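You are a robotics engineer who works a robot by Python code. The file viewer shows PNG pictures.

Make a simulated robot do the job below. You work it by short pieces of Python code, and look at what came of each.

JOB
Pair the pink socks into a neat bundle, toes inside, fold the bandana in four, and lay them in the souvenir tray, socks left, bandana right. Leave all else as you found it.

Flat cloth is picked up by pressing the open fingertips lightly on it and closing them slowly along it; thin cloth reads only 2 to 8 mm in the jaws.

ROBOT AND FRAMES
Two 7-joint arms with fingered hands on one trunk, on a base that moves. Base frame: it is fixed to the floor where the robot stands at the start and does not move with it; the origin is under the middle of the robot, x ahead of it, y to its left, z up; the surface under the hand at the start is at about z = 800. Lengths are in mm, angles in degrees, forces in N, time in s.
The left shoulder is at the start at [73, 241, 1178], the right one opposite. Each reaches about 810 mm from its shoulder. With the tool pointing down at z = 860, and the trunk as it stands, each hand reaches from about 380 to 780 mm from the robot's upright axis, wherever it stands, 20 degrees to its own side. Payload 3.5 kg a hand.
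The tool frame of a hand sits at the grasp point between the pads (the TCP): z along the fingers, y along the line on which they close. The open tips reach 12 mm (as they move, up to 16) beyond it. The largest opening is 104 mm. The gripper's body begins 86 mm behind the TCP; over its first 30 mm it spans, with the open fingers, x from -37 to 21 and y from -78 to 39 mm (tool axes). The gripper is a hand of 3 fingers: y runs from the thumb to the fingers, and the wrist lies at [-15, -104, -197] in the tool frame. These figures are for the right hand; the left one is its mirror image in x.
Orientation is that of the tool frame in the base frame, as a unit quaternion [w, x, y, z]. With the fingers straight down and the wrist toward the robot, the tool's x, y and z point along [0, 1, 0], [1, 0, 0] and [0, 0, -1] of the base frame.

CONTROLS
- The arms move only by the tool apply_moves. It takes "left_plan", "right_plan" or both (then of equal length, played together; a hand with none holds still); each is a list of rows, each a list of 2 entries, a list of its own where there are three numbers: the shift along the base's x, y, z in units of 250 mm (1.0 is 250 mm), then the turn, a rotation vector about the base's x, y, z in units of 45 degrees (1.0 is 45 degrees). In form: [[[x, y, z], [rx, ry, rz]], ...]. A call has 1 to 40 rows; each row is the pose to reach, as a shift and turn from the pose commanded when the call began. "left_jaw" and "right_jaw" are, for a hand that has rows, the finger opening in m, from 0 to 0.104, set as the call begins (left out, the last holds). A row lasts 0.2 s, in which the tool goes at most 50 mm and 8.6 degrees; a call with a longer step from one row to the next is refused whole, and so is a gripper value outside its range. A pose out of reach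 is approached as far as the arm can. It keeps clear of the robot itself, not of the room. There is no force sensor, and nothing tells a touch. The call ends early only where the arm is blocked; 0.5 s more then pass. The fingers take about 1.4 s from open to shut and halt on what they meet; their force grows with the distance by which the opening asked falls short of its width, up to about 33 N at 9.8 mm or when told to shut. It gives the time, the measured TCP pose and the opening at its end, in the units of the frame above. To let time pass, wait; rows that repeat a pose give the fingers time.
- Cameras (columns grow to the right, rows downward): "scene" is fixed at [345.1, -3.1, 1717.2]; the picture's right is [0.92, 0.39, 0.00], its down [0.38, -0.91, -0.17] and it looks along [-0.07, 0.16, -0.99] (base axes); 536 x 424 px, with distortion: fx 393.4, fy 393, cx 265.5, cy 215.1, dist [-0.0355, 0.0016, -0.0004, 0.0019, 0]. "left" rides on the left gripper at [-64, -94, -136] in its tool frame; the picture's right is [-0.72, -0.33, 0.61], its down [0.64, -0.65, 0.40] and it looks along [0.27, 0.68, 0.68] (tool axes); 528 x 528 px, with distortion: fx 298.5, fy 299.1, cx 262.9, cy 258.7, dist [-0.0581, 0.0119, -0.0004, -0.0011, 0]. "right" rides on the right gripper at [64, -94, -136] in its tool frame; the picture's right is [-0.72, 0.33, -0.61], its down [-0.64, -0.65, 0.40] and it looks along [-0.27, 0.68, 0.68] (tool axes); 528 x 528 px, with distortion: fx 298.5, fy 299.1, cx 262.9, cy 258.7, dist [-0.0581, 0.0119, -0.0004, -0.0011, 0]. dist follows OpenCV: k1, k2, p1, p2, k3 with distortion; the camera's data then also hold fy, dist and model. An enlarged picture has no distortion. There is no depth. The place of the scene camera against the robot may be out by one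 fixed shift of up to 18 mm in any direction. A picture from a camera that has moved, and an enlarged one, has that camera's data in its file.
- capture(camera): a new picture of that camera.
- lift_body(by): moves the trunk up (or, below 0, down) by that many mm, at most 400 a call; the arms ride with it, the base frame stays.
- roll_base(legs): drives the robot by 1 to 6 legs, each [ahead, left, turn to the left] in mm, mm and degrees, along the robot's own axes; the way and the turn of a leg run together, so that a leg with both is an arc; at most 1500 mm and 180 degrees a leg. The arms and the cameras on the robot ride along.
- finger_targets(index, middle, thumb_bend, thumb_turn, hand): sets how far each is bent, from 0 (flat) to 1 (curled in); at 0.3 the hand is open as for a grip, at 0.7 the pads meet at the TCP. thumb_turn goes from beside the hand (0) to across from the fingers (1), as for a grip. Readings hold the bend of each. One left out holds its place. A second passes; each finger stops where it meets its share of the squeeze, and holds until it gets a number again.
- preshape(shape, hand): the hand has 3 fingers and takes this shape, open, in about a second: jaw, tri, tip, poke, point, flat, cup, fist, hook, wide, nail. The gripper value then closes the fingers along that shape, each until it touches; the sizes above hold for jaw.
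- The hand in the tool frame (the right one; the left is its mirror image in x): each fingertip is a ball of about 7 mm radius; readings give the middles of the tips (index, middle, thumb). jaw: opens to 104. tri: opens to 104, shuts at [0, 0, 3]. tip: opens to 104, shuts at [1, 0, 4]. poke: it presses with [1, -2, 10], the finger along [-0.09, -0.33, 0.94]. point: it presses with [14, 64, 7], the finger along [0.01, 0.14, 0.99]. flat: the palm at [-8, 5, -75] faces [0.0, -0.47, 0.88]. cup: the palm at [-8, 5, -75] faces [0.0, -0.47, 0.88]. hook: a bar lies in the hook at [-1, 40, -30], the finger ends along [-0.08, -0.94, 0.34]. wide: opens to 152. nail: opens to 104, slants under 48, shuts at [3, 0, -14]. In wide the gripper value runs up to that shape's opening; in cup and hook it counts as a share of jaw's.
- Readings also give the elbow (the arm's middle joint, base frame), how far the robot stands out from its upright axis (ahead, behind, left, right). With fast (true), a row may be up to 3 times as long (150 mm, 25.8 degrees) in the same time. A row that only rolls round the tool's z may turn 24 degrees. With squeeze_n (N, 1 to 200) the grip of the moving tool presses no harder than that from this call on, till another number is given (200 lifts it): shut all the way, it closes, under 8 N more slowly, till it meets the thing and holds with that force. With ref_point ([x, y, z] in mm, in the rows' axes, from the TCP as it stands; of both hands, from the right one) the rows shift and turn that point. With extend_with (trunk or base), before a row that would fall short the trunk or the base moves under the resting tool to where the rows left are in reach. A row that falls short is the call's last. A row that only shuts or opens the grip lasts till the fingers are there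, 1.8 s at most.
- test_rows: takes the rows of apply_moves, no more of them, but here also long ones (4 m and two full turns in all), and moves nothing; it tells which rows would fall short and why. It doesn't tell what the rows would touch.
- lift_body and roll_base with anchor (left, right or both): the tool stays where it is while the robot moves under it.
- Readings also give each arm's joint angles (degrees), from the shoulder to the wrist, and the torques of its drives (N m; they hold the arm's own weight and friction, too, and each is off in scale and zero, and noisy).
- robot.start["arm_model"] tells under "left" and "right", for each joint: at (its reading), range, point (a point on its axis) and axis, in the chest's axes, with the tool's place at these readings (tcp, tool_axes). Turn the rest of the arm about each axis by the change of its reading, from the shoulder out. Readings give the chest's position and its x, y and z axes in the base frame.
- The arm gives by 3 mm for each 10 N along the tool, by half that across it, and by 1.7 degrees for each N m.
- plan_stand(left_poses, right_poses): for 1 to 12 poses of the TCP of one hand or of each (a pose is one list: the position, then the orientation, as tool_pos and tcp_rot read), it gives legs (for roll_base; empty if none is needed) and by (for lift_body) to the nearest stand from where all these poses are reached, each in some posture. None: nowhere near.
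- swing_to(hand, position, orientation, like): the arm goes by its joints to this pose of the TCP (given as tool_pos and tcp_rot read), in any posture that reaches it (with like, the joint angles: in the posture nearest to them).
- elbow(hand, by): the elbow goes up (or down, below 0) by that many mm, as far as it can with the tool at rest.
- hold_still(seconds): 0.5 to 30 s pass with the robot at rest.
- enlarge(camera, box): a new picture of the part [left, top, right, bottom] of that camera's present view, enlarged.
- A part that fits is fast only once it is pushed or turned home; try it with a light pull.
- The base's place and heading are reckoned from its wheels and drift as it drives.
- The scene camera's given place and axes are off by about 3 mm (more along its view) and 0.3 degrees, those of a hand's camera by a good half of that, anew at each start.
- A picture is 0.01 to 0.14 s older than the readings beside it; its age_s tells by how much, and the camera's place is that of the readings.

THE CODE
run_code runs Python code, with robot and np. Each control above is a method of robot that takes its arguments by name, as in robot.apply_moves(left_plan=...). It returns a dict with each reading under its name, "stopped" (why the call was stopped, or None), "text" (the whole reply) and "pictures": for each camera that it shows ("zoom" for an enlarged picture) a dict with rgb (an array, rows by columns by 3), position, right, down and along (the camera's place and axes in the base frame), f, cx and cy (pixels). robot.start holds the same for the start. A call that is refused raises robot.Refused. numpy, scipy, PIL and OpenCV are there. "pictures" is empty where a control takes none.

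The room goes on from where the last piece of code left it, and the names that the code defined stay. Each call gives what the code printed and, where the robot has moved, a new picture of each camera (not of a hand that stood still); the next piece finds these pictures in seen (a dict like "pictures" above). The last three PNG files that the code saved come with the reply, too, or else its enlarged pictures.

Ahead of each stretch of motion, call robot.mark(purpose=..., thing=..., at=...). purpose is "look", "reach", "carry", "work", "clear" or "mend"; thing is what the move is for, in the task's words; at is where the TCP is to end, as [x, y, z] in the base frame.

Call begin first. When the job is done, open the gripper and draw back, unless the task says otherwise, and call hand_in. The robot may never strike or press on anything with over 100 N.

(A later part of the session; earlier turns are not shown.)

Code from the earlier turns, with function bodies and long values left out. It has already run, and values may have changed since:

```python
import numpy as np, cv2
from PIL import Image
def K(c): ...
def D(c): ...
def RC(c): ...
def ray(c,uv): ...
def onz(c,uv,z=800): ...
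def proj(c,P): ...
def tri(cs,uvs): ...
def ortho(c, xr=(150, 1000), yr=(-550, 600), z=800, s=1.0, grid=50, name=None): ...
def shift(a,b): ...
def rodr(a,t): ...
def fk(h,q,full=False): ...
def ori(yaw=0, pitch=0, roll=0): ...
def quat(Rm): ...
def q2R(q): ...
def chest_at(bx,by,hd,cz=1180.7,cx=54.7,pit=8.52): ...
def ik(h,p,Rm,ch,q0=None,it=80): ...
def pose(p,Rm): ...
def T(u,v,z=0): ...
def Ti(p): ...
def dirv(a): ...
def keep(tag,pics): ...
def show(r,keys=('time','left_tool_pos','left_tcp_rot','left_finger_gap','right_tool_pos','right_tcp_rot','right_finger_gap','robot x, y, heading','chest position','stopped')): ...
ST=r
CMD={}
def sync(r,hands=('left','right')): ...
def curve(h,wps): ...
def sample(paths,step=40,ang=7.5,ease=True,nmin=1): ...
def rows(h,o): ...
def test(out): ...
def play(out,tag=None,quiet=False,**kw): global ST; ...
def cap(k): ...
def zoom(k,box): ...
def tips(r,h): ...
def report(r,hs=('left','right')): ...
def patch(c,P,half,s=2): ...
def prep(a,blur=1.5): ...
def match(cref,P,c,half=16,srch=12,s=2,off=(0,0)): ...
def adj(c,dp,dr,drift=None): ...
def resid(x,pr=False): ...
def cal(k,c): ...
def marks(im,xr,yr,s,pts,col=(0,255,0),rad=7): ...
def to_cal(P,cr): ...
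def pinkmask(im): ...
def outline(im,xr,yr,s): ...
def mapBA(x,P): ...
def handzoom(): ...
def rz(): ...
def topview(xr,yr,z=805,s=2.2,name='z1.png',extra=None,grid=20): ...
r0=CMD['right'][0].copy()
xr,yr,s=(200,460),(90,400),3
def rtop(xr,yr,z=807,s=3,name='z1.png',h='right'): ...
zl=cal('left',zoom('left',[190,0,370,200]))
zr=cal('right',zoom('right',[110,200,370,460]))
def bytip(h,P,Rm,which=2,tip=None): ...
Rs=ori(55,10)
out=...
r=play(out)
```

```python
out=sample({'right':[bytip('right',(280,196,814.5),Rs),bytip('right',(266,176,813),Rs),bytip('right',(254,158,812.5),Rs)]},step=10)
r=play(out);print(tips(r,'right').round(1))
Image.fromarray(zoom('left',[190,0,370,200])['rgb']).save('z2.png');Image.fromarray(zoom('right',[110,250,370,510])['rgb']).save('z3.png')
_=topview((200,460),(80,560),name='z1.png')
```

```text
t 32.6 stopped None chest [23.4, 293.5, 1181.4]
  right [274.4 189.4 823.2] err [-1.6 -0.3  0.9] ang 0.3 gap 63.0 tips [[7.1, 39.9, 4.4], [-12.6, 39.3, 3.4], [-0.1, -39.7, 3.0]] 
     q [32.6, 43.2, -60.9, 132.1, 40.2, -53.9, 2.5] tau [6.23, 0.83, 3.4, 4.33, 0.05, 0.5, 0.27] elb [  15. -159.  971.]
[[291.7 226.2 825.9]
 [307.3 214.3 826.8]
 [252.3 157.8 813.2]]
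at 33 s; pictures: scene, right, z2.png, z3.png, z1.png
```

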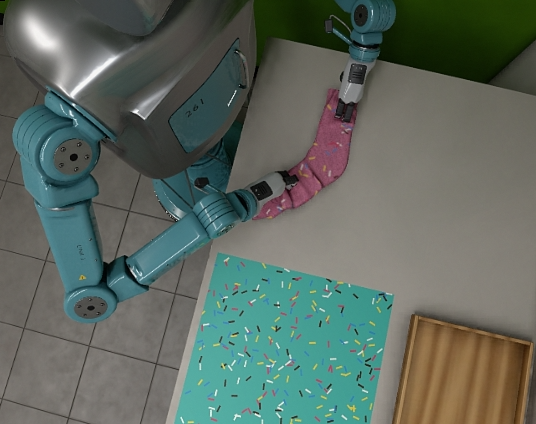

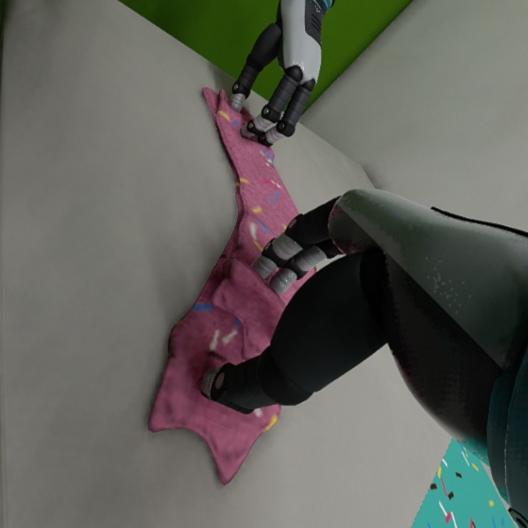

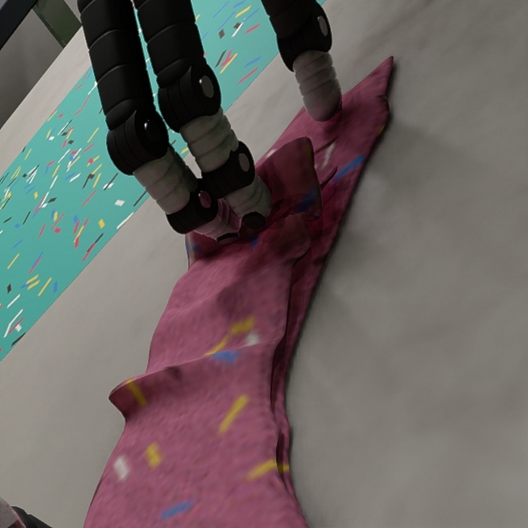

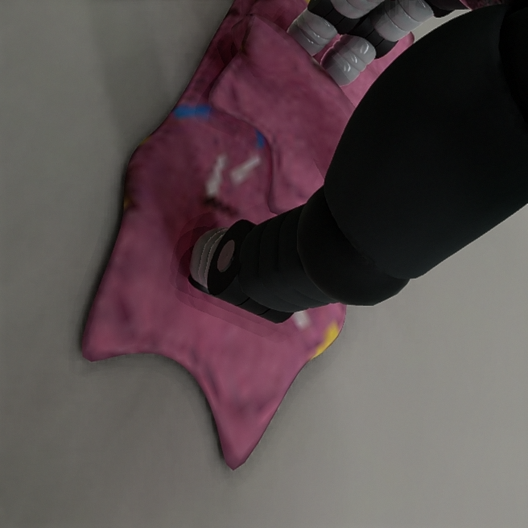

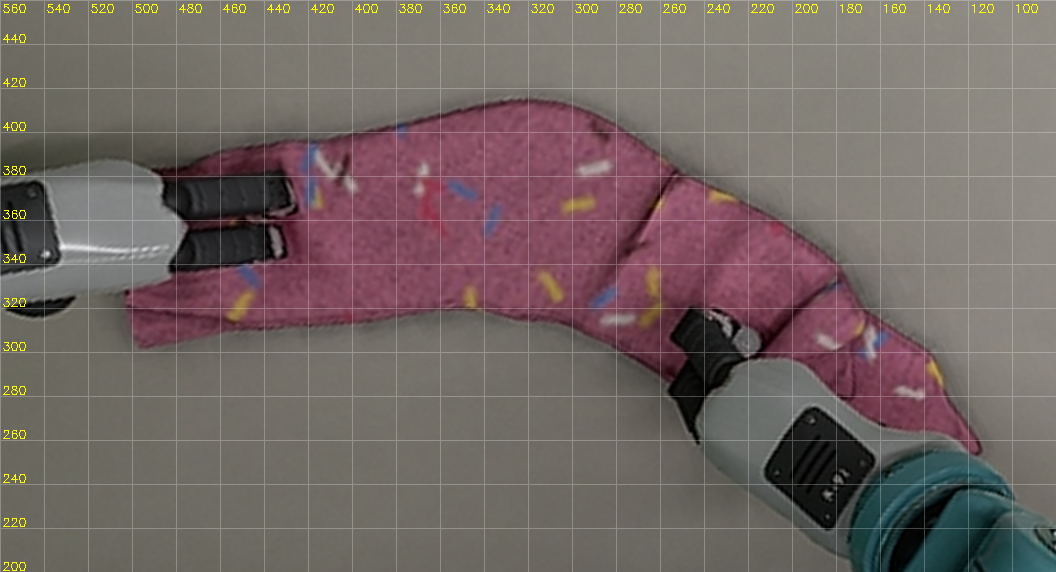

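```python
robot.mark(purpose='reach',thing='toe of the top sock',at=[291,206,819])
l0=CMD['left'][0].copy()
out=sample({'right':[(np.array([288,203,826.]),ori(53,5)),(np.array([291,206,819.]),ori(52,1))],
            'left':[(l0+[0,0,22],ori(-77,1)),(np.array([345,490,858.]),ori(-80))]},step=16)
r=play(out,right_jaw=0.046)
print(tips(r,'right').round(1))
Image.fromarray(zoom('right',[110,200,370,460])['rgb']).save('z3.png')
c=rtop((260,440),(330,540),h='left')
```

```text
t 34.0 stopped None chest [23.4, 293.7, 1181.7]
  right [291.8 205.8 820. ] err [ 0.8 -0.2  1. ] ang 0.1 gap 45.2 tips [[6.9, 30.1, 4.7], [-10.8, 29.9, 3.3], [0.5, -31.1, 3.4]] 
     q [38.3, 32.6, -63.1, 128.0, 37.6, -69.8, 9.1] tau [7.66, -0.41, 3.63, 4.63, 0.02, 0.57, 0.17] elb [  67. -130.  951.]
  left [345.9 489.8 857.1] err [ 0.9 -0.2 -0.9] ang 0.3 gap 41.0 tips [[-6.1, 28.7, 3.8], [10.2, 27.6, 3.7], [0.7, -28.9, 2.7]] 
     q [-11.0, 48.4, 12.2, 133.8, 76.2, -78.6, -38.2] tau [2.7, 5.72, 2.72, 2.15, 0.42, 0.52, 0.07] elb [244. 722. 984.]
[[305.  233.8 815.9]
 [318.8 222.7 817.2]
 [272.3 181.7 816. ]]
at 34 s; pictures: scene, right, left, z3.png, z1.png
```

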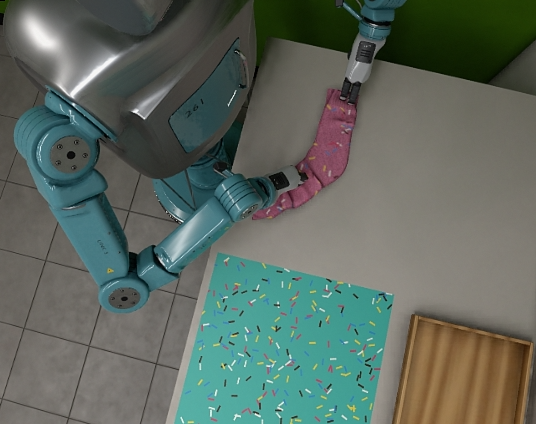

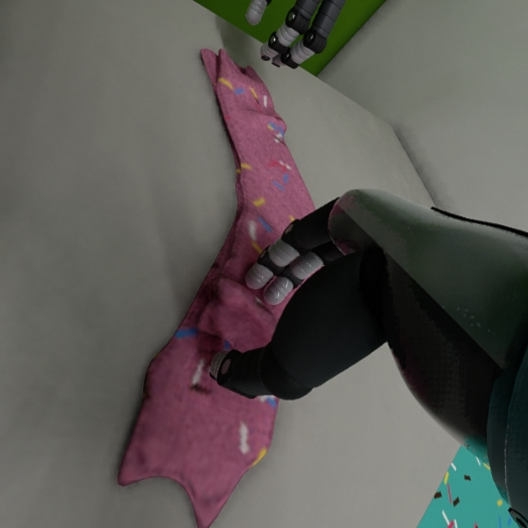

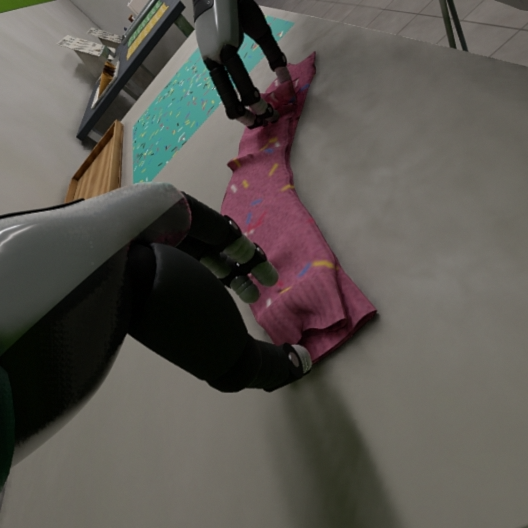

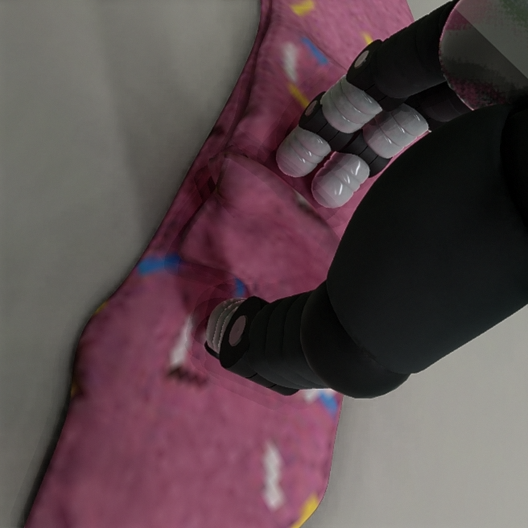

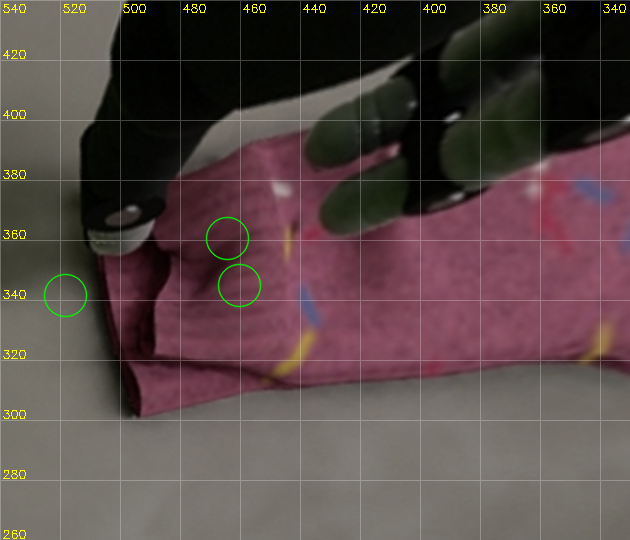

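```python
p=CMD['right'][0].copy()
r=play({'right':[(p+[0,0,-2],ori(52,1)),(p+[0,0,-3],ori(52,1)),(p+[0,0,-3],ori(52,1)),(p+[0,0,-3],ori(52,1))]},right_jaw=0.0,squeeze_n=14)
robot.mark(purpose='work',thing='fold the top toe in',at=[338,309,828])
out=sample({'right':[(np.array([292,207,840.]),ori(53,0)),(np.array([304,228,878.]),ori(57,-6))]},step=16)
r=play(out)
Image.fromarray(zoom('left',[190,0,370,200])['rgb']).save('z2.png');Image.fromarray(zoom('right',[110,200,370,460])['rgb']).save('z3.png')
```

```text
t 35.3 stopped None chest [23.4, 293.7, 1181.7]
  right [290.2 207.6 816.9] err [-0.8  1.6  0.9] ang 0.2 gap 14.1 tips [[6.0, 13.5, 5.1], [-10.7, 12.5, 4.0], [0.6, -16.1, 2.4]] 
     q [37.9, 32.6, -63.3, 127.5, 37.3, -69.1, 8.8] tau [7.6, -0.48, 3.82, 3.87, 0.03, 0.46, 0.22] elb [  64. -128.  952.]
t 37.1 stopped None chest [23.5, 294.4, 1180.1]
  right [303.2 229.1 877.8] err [-0.8  1.1 -0.2] ang 0.3 gap 0.0 tips [[7.2, 1.1, 4.0], [-10.9, 2.8, 4.3], [-2.8, -10.2, 3.5]] 
     q [52.0, 22.1, -63.2, 125.8, 48.4, -86.1, 12.0] tau [9.5, -2.15, 4.37, 3.69, -0.06, 0.37, 0.18] elb [ 144. -110.  976.]
at 37 s; pictures: scene, right, z2.png, z3.png
```

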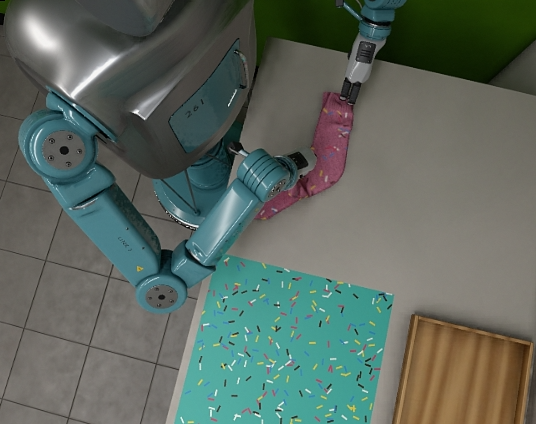

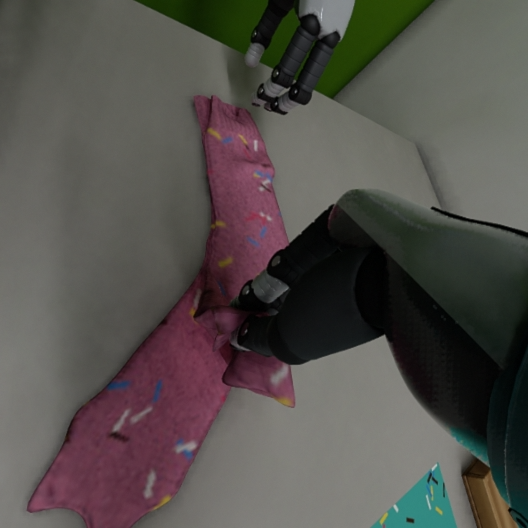

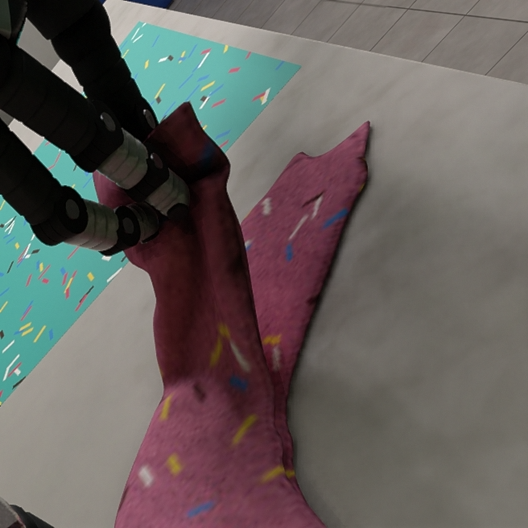

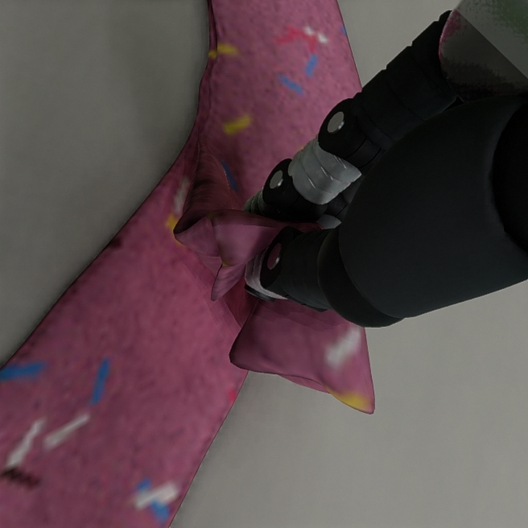

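```python
out=sample({'right':[(np.array([318,258,878.]),ori(63,-15)),(np.array([332,289,858.]),ori(68,-25)),(np.array([339,309,831.]),ori(70,-30))]},step=20)
test(out)
r=play(out)
Image.fromarray(zoom('left',[170,60,370,260])['rgb']).save('z2.png');Image.fromarray(zoom('right',[110,200,370,460])['rgb']).save('z3.png')
```

```text
7 rows: every row is in reach
right fingertips at the last pose, as now bent (base frame): [[332.0, 310.0, 827.0], [349.0, 306.0, 826.0], [338.0, 298.0, 833.0]]
t 39.1 stopped None chest [23.3, 294.4, 1180.4]
  right [338.5 309.1 832. ] err [-0.5  0.1  1. ] ang 0.1 gap 0.0 tips [[7.2, 1.1, 4.0], [-10.9, 2.8, 4.3], [-2.8, -10.2, 3.5]] 
     q [68.9, -6.7, -82.6, 84.4, 59.1, -89.9, 2.8] tau [10.9, -4.48, 4.76, 3.3, 0.24, 0.2, 0.2] elb [ 252.   13. 1038.]
at 39 s; pictures: scene, right, z2.png, z3.png
```

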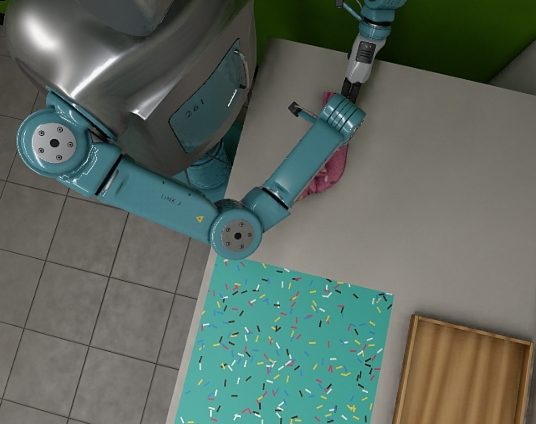

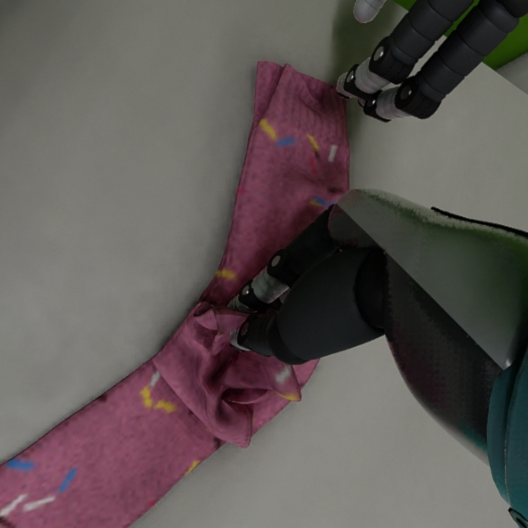

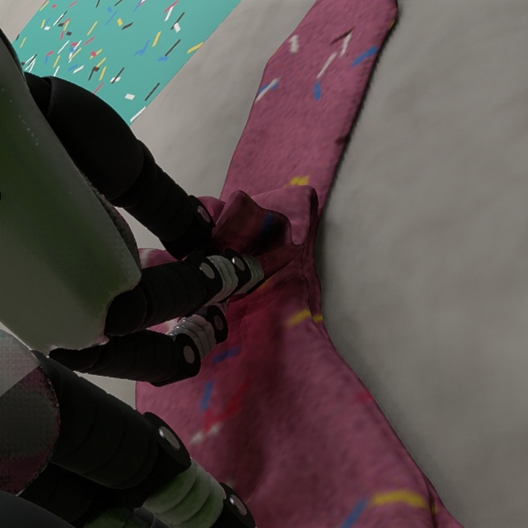

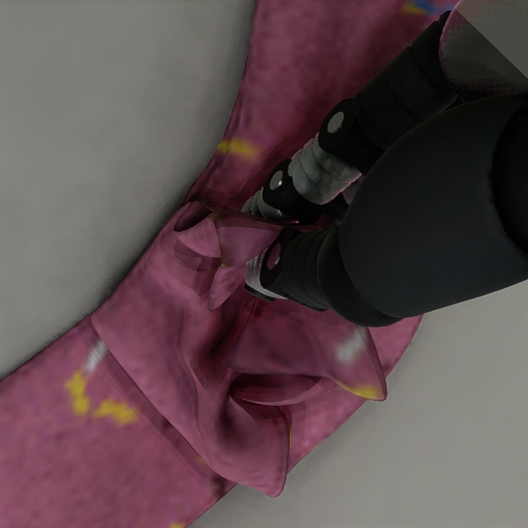

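```python
c=rtop((200,440),(100,520),s=2.5,z=808)
```

```text
at 39 s; pictures: z1.png
```

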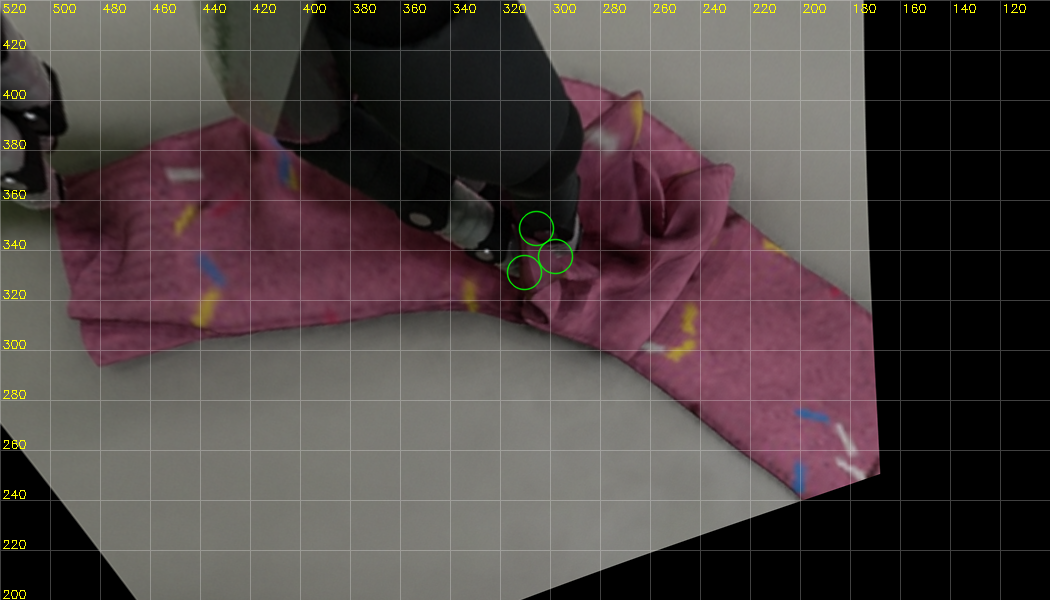

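```python
robot.mark(purpose='clear',thing='top toe',at=[320,280,890])
o={'right':[(np.array([341,314,835.]),ori(70,-30)),(np.array([342,318,840.]),ori(70,-30)),(np.array([343,321,848.]),ori(70,-29)),(np.array([342,320,862.]),ori(69,-25)),(np.array([338,310,878.]),ori(67,-19)),(np.array([328,290,888.]),ori(64,-12)),(np.array([316,265,888.]),ori(61,-6))]}
r=play(o,right_jaw=0.070,squeeze_n=200)
c=rtop((200,440),(100,520),s=2.5,z=808)
Image.fromarray(zoom('left',[170,60,370,260])['rgb']).save('z2.png');Image.fromarray(zoom('right',[110,180,370,440])['rgb']).save('z3.png')
```

```text
t 41.1 stopped None chest [23.7, 294.3, 1181.4]
  right [315.9 263.8 888. ] err [-0.1 -1.2  0. ] ang 0.3 gap 69.3 tips [[6.5, 42.1, 3.1], [-11.3, 41.9, 3.9], [0.2, -44.1, 2.6]] 
     q [70.6, 19.8, -80.0, 119.7, 56.2, -73.0, 20.0] tau [11.01, -2.42, 4.92, 2.43, 0.08, 0.37, 0.16] elb [ 199. -116. 1045.]
at 41 s; pictures: scene, right, z1.png, z2.png, z3.png
```

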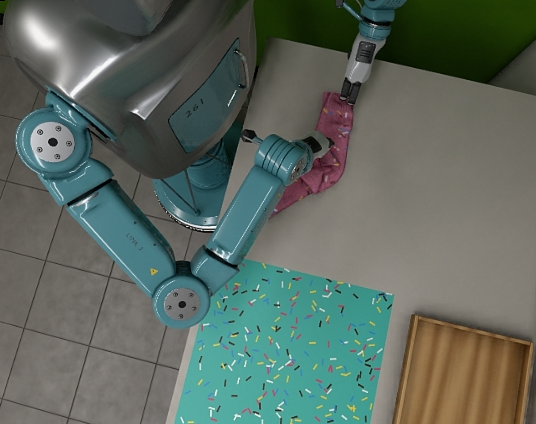

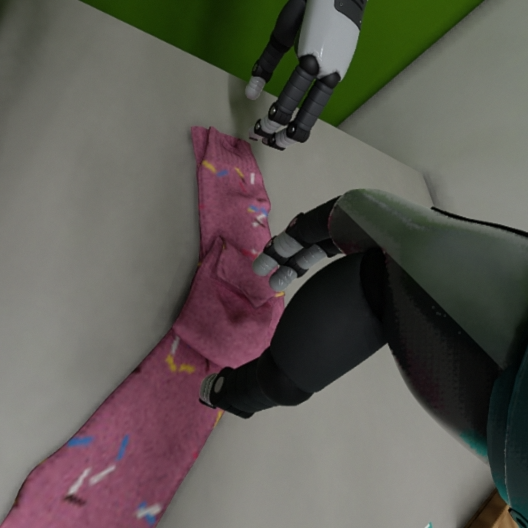

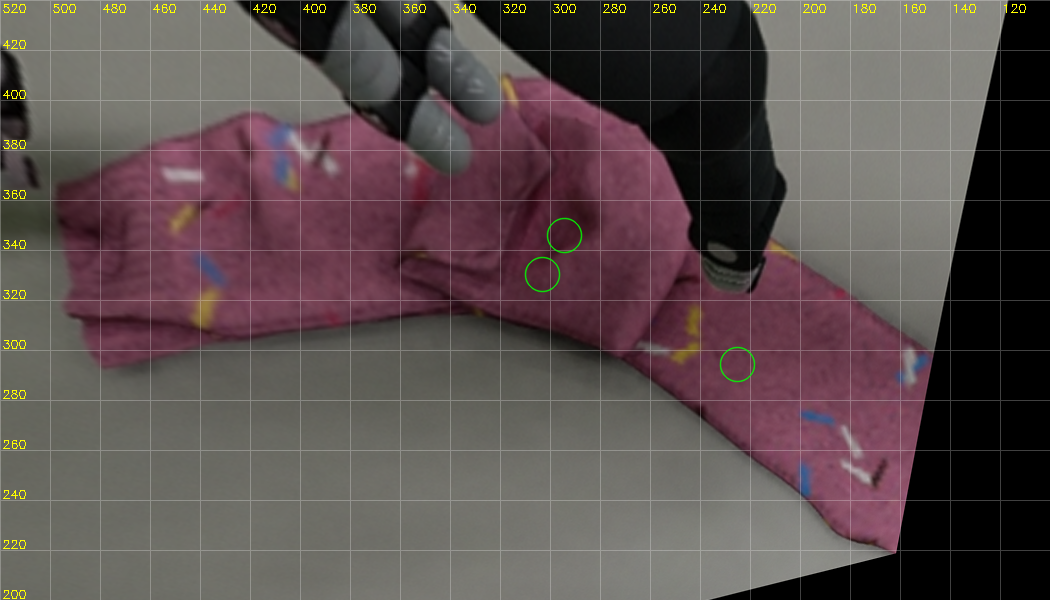

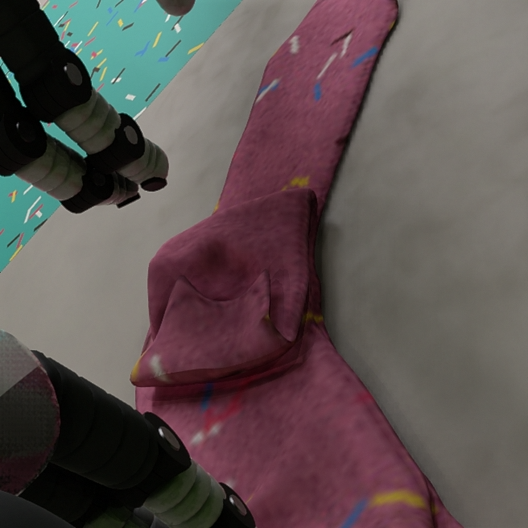

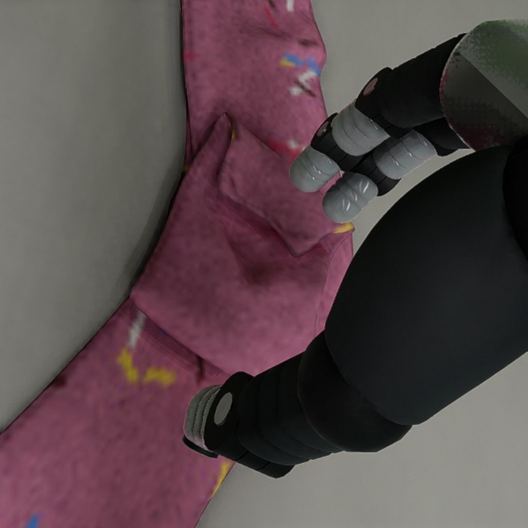

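```python
robot.mark(purpose='reach',thing='toe of the lower sock',at=[254,170,811])
out=sample({'right':[(np.array([275,200,868.]),ori(54,0)),(np.array([256,171,842.]),ori(51,1.3))]},step=30)
test(out)
r=play(out,right_jaw=0.062)
c=rtop((190,420),(90,400),s=3,z=804)
```

```text
6 rows: every row is in reach
right fingertips at the last pose, as now bent (base frame): [[278.0, 208.0, 839.0], [291.0, 197.0, 839.0], [228.0, 137.0, 838.0]]
t 42.7 stopped None chest [23.6, 294.1, 1181.4]
  right [255.1 172.4 842.5] err [-0.9  1.4  0.5] ang 0.1 gap 61.5 tips [[6.2, 38.2, 4.3], [-10.9, 38.5, 4.1], [-0.4, -39.5, 2.6]] 
     q [54.8, 47.2, -80.5, 139.0, 37.9, -60.7, 25.0] tau [7.78, 0.3, 4.09, 3.08, 0.05, 0.43, 0.11] elb [  62. -195. 1027.]
at 43 s; pictures: scene, right, z1.png
```

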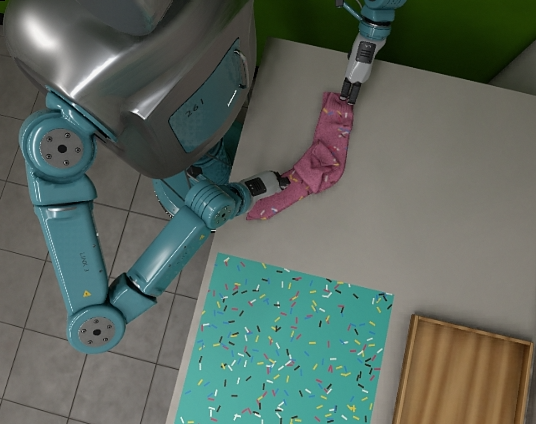

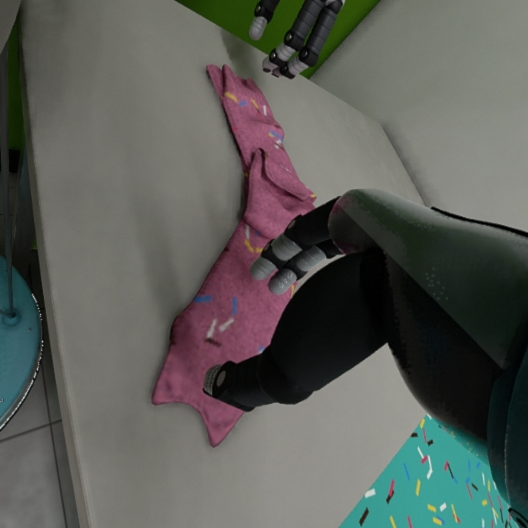

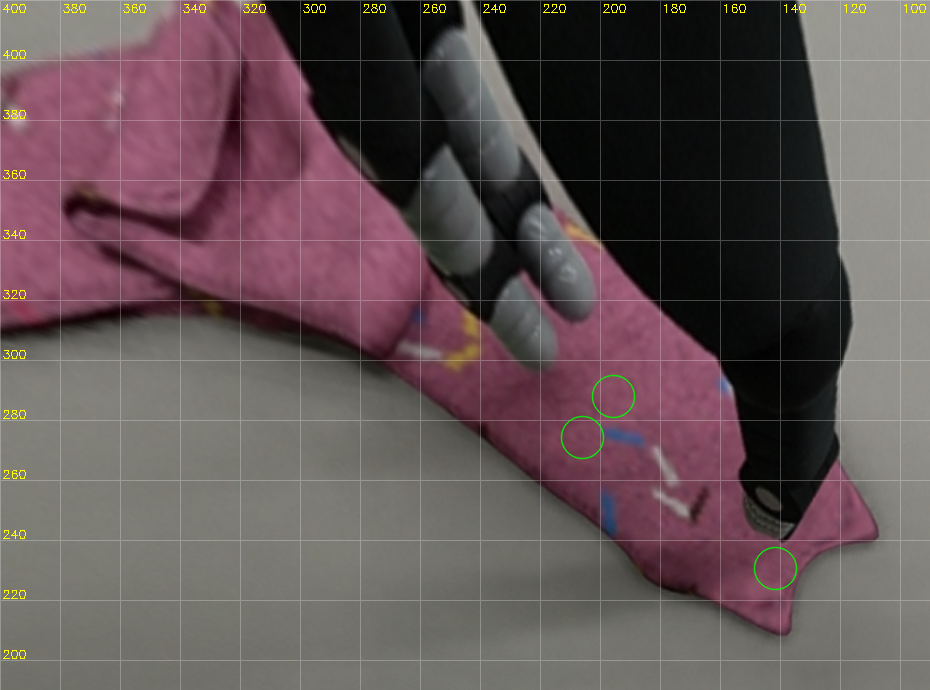

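```python
pr=np.array([261.,170,811.0])
r=play(sample({'right':[(pr,ori(52,1.3))]},step=12),quiet=True)
print(tips(r,'right').round(1))
N=11
o={'right':[(np.r_[pr[:2],810.0]+min(1,(i+1)/10)*29*dirv(52),ori(52,1.3)) for i in range(N)]}
t0=ST['time']
r=play(o,right_jaw=0.0,squeeze_n=14);print(r['time']-t0,tips(r,'right').round(1))
Image.fromarray(zoom('left',[200,0,400,200])['rgb']).save('z2.png');Image.fromarray(zoom('right',[110,200,370,460])['rgb']).save('z3.png')
```

```text
[[279.8 204.1 809.3]
 [293.5 193.7 809.5]
 [237.1 138.8 809.4]]
t 46.5 stopped None chest [23.6, 295.0, 1180.8]
  right [278.5 193.5 813.2] err [-0.4  0.6  3.2] ang 0.3 gap 0.0 tips [[6.8, 2.1, 3.4], [-10.9, 4.8, 4.2], [-1.0, -15.4, 3.9]] 
     q [54.7, 40.6, -82.8, 130.0, 36.5, -57.8, 22.9] tau [6.98, 1.02, 1.89, 2.65, 0.25, -0.24, 0.1] elb [  88. -175. 1011.]
2.6000000000000014 [[274.5 199.4 809.8]
 [290.1 190.7 809.1]
 [269.9 180.8 809. ]]
at 47 s; pictures: scene, right, z2.png, z3.png
```

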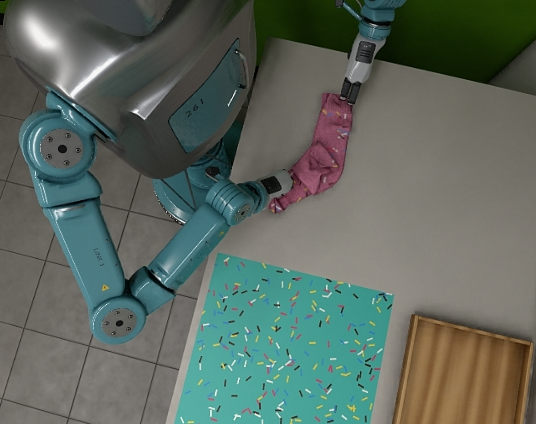

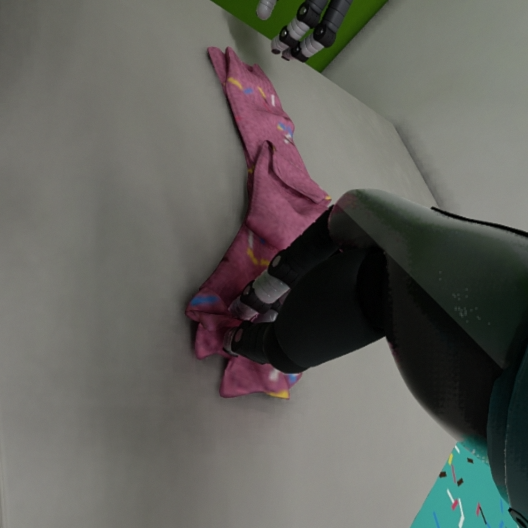

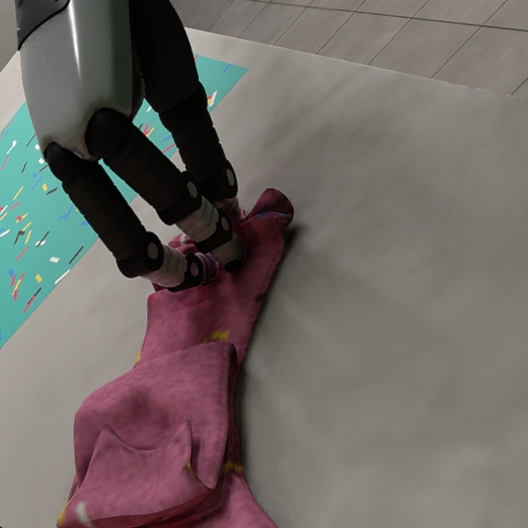

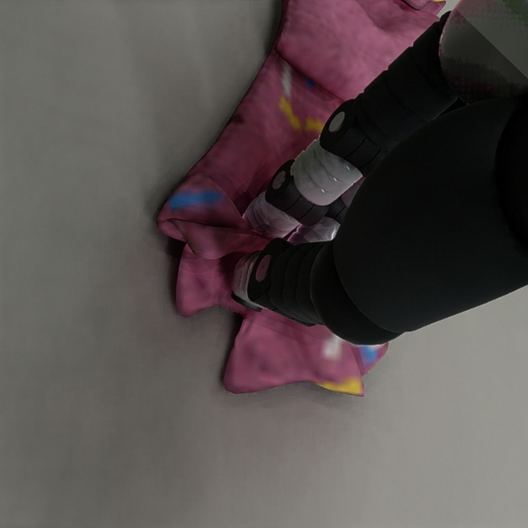

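```python
robot.mark(purpose='work',thing='fold the lower toe in',at=[346,310,846])
out=sample({'right':[(np.array([282,198,836.]),ori(53,0)),(np.array([299,222,868.]),ori(57,-6)),(np.array([321,257,876.]),ori(63,-15))]},step=18)
r=play(out)
Image.fromarray(zoom('left',[170,20,400,250])['rgb']).save('z2.png')
```

```text
t 49.1 stopped None chest [23.8, 294.9, 1181.3]
  right [320.1 257.8 877.5] err [-0.9  0.8  1.5] ang 0.4 gap 0.0 tips [[6.2, 0.9, 3.5], [-11.0, 1.9, 3.6], [0.1, -14.3, 4.3]] 
     q [73.9, 15.0, -82.0, 112.7, 61.9, -78.6, 16.6] tau [10.49, -1.92, 5.24, 2.5, 0.02, 0.36, 0.24] elb [ 224.  -97. 1057.]
at 49 s; pictures: scene, right, z2.png
```

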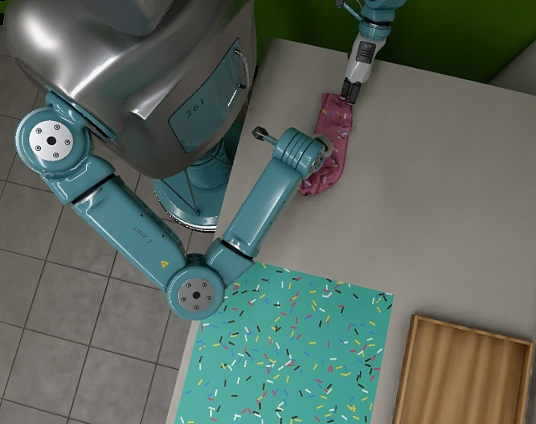

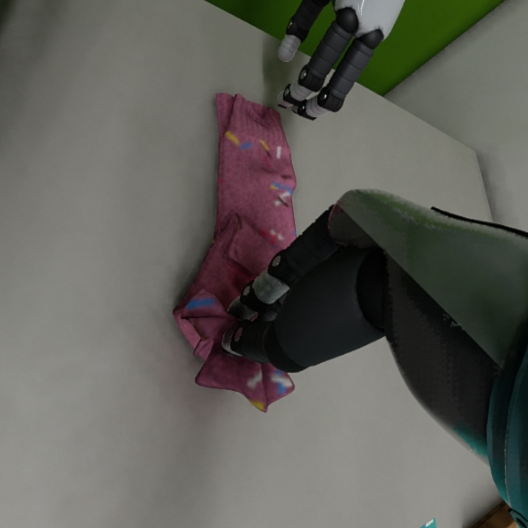

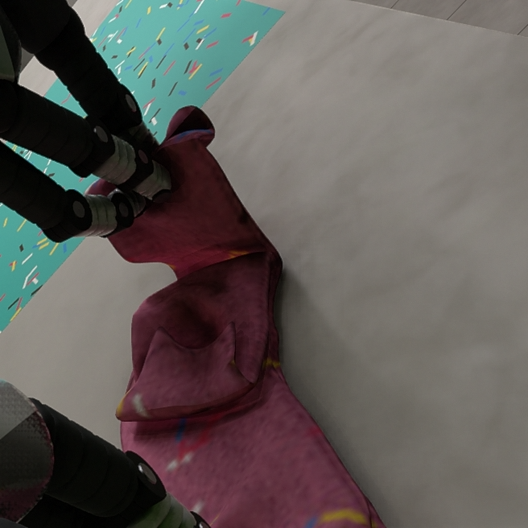

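```python
out=sample({'right':[(np.array([338,288,866.]),ori(66,-24)),(np.array([347,310,843.]),ori(67,-30))]},step=18)
r=play(out)
Image.fromarray(zoom('left',[170,60,370,260])['rgb']).save('z2.png');Image.fromarray(zoom('right',[110,200,370,460])['rgb']).save('z3.png')
c=rtop((240,440),(180,520),s=2.5,z=812)
```

```text
t 51.0 stopped None chest [23.9, 294.9, 1181.3]
  right [346.4 311.4 844. ] err [-0.6  1.4  1. ] ang 0.5 gap 0.0 tips [[6.2, 0.9, 3.5], [-10.7, 1.6, 3.8], [-0.1, -14.9, 3.8]] 
     q [76.3, -6.7, -87.6, 83.5, 66.5, -85.1, 7.9] tau [11.13, -3.42, 5.73, 2.63, 0.14, 0.2, 0.15] elb [ 269.    7. 1065.]
at 51 s; pictures: scene, right, z2.png, z3.png, z1.png
```

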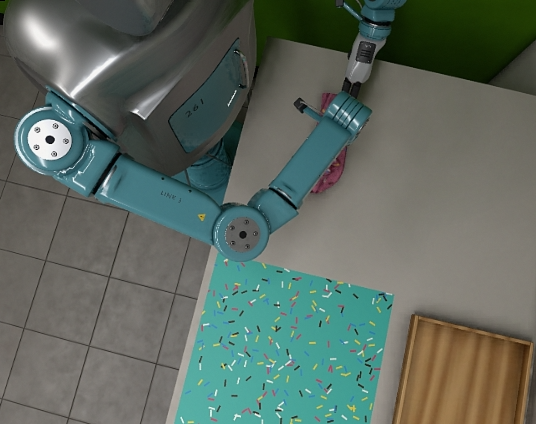

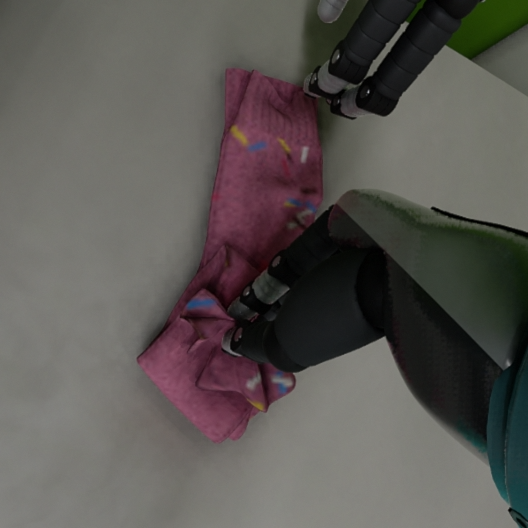

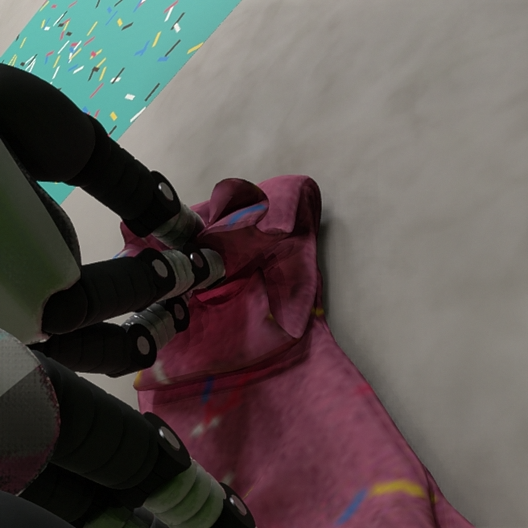

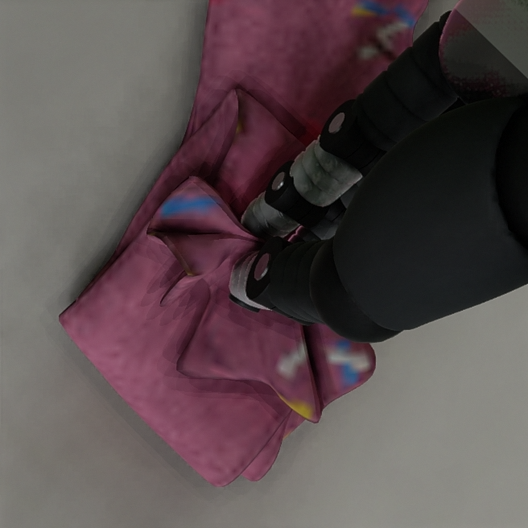

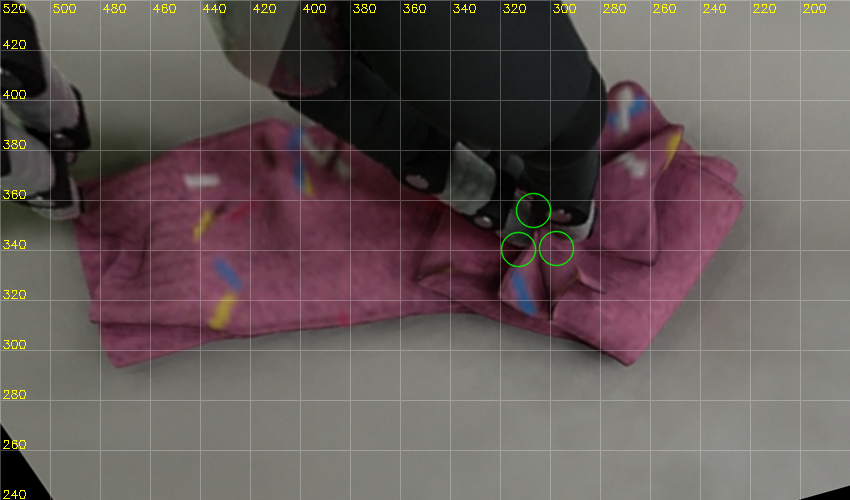

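```python
robot.mark(purpose='clear',thing='lower toe',at=[335,150,900])
o={'right':[(np.array([349,315,848.]),ori(67,-30)),(np.array([351,320,854.]),ori(67,-30)),(np.array([352,323,863.]),ori(67,-29)),(np.array([351,322,878.]),ori(66,-25)),(np.array([348,310,895.]),ori(65,-19)),(np.array([344,285,905.]),ori(63,-12)),(np.array([340,250,908.]),ori(61,-6)),(np.array([336,210,906.]),ori(59,-1)),(np.array([333,175,902.]),ori(57,2)),(np.array([332,158,900.]),ori(56,3))]}
r=play(o,right_jaw=0.070,squeeze_n=200)
Image.fromarray(zoom('left',[170,60,400,290])['rgb']).save('z2.png');Image.fromarray(zoom('right',[110,60,370,320])['rgb']).save('z3.png')
_=topview((240,460),(180,540),z=812,s=2.8,name='z1.png')
```

```text
t 53.4 stopped None chest [24.0, 294.8, 1180.5]
  right [332.8 158.4 897.9] err [ 0.8  0.4 -2.1] ang 0.5 gap 69.8 tips [[5.7, 42.1, 4.3], [-11.4, 41.6, 4.0], [0.0, -42.6, 3.2]] 
     q [67.2, 44.9, -73.7, 127.1, 63.3, -57.6, 8.0] tau [10.62, -0.19, 5.06, 1.98, 0.17, 0.48, 0.17] elb [  96. -202. 1059.]
at 53 s; pictures: scene, right, z2.png, z3.png, z1.png
```

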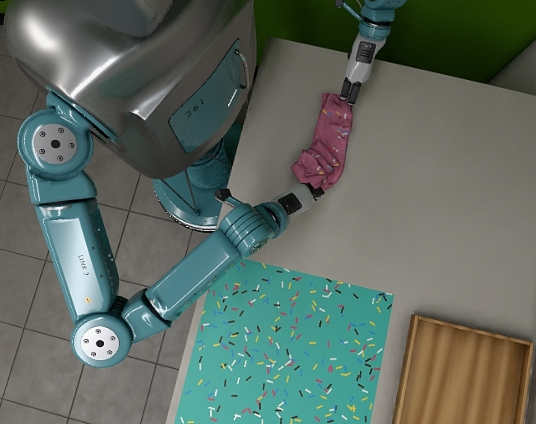

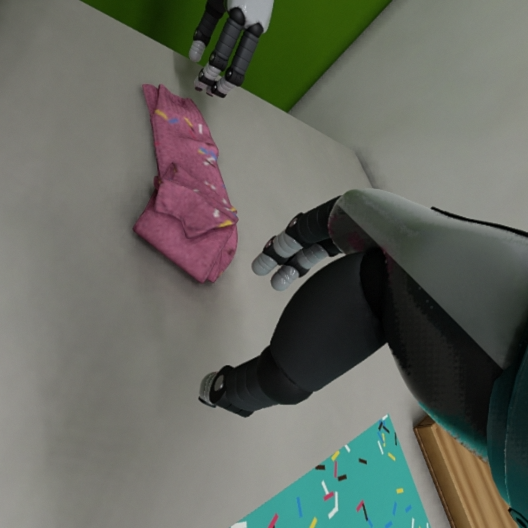

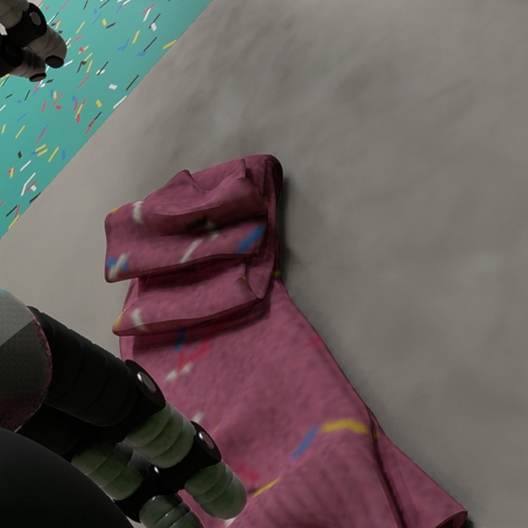

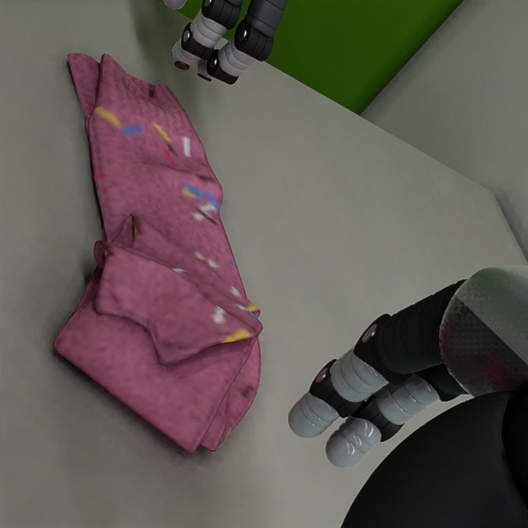

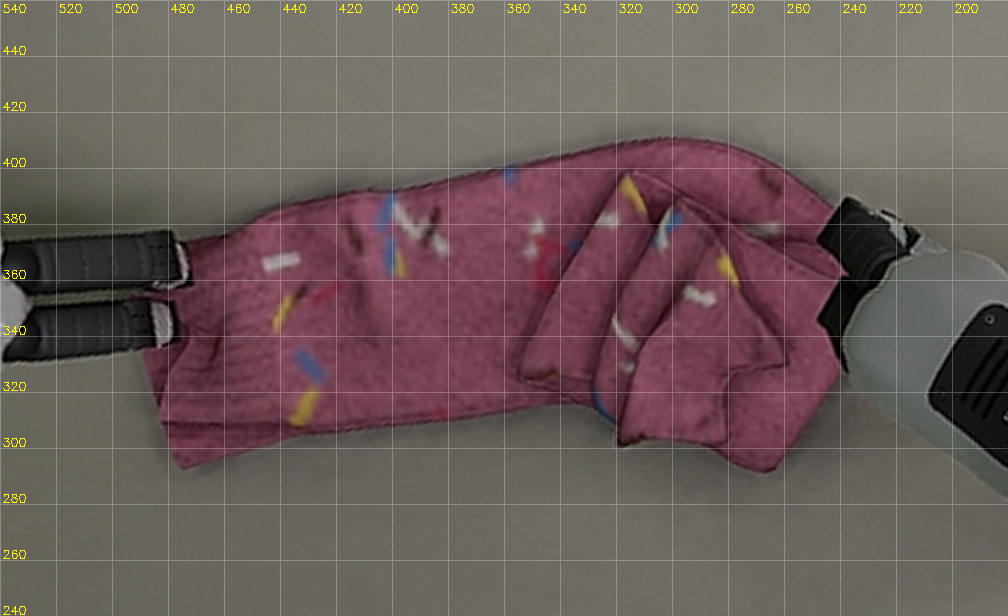

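```python
zl=cal('left',zoom('left',[170,60,400,290]));zr=cal('right',zoom('right',[110,60,370,320]))
for n,a,b in [('outer ear',(187,171),(165,364)),('inner ear',(243,160),(98,311)),('notch',(213,188),(140,323)),('white on cap',(138,211),(219,315)),('fold inner corner',(274,157),(56,343)),('B hinge inner',(258,298),(133,215)),('A hinge outer',(107,279),(262,326)),('A white hinge',(213,235),(178,270)),('B yellow',(117,325),(252,309))]:
    P,e=tri([zl,zr],[a,b]);print(n,P.round(1),e)
Image.fromarray(zoom('right',[120,150,260,290])['rgb']).save('z3.png');Image.fromarray(zoom('left',[200,105,320,225])['rgb']).save('z2.png')
```

```text
outer ear [332.4 252.3 830.8] [array([-3.5,  0.9]), array([-4.1, -0.1])]
inner ear [304.7 274.6 826.8] [array([-1.8,  0.7]), array([-2.2, -0.2])]
notch [323.9 274.8 826.4] [array([-2.6,  0.8]), array([-2.9, -0.2])]
white on cap [356.1 278.1 844.7] [array([-1. ,  0.1]), array([-0.9,  0.1])]
fold inner corner [293.2 263.9 811. ] [array([-0.8,  0.3]), array([-0.9, -0.1])]
B hinge inner [326.4 351.8 817.3] [array([-3.3,  1. ]), array([-2.8, -0.4])]
A hinge outer [389.3 288.8 834.9] [array([-2. ,  0.1]), array([-1.8,  0.2])]
A white hinge [336.6 308.8 830.6] [array([-15.1,   3.6]), array([-14.6,  -1.1])]
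B yellow [395.1 309.9 823.5] [array([ 0.4, -0.1]), array([ 0.4, -0. ])]
at 53 s; pictures: z3.png, z2.png
```

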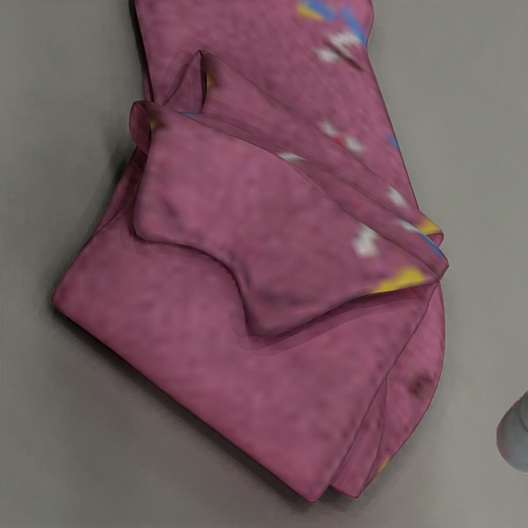

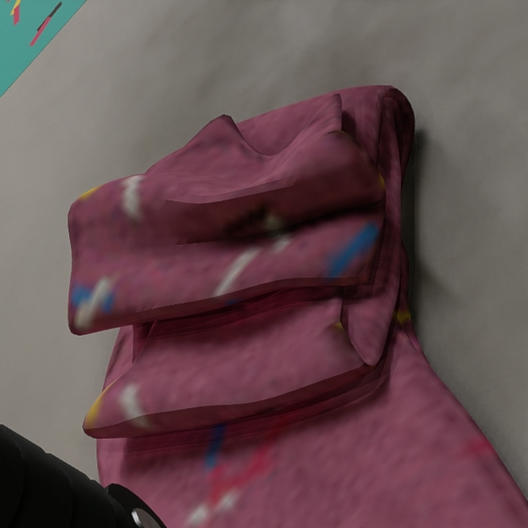

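```python
robot.mark(purpose='work',thing='unroll the curled toe',at=[375,370,852])
Rs=ori(60,24);tp=(0,-42.6,3.2)
w=[bytip('right',P,Rm,tip=tp) for P,Rm in [((305,225,858),ori(59,18)),((311,252,829),Rs),((324,275,826.5),Rs),((334,292,831),Rs)]]
l0=CMD['left'][0].copy()
out=sample({'right':w[:2],'left':[(l0+[-4,20,8],ori(-82)),(l0+[-6,32,12],ori(-83))]},step=25)
test(out)
r=play(out)
out=sample({'right':w[2:]},step=9)
r=play(out);print(tips(r,'right').round(1))
Image.fromarray(zoom('left',[170,60,400,290])['rgb']).save('z2.png');Image.fromarray(zoom('right',[110,250,370,510])['rgb']).save('z3.png')
```

```text
7 rows: every row is in reach
left fingertips at the last pose, as now bent (base frame): [[337.0, 494.0, 865.0], [354.0, 496.0, 865.0], [336.0, 551.0, 866.0]]
right fingertips at the last pose, as now bent (base frame): [[344.0, 322.0, 863.0], [359.0, 314.0, 863.0], [311.0, 252.0, 829.0]]
t 55.3 stopped None chest [24.1, 294.9, 1180.5]
  right [330.4 284.3 847.6] err [ 0.6 -0.3 -1.7] ang 0.2 gap 69.9 tips [[5.7, 42.1, 4.3], [-11.4, 41.6, 4.0], [0.0, -42.6, 3.2]] 
     q [48.8, 32.1, -76.8, 120.4, 37.2, -36.2, 10.4] tau [8.18, -1.13, 4.25, 4.07, 0.06, 0.82, 0.17] elb [ 102. -138.  978.]
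  left [340.1 522.5 867.8] err [ 1.1  0.5 -2.2] ang 0.2 gap 41.0 tips [[-6.1, 28.7, 3.8], [10.2, 27.6, 3.7], [0.7, -28.9, 2.7]] 
     q [-16.8, 49.8, 22.1, 133.0, 83.8, -81.3, -45.2] tau [2.25, 5.85, 2.86, 2.04, 0.35, 0.45, 0.11] elb [233. 738. 999.]
t 57.1 stopped None chest [24.0, 294.9, 1181.1]
  right [353.3 324.  851.5] err [ 0.5 -0.6  0.2] ang 0.3 gap 69.9 tips [[5.7, 42.1, 4.3], [-11.4, 41.6, 4.0], [0.0, -42.6, 3.2]] 
     q [51.0, 23.3, -77.7, 113.3, 35.6, -37.7, 12.4] tau [9.43, -2.72, 4.67, 4.18, 0.08, 0.77, 0.2] elb [ 138. -107.  969.]
[[368.5 361.7 864.6]
 [383.  352.6 864.8]
 [334.5 291.4 831.3]]
at 57 s; pictures: scene, right, left, z2.png, z3.png
```

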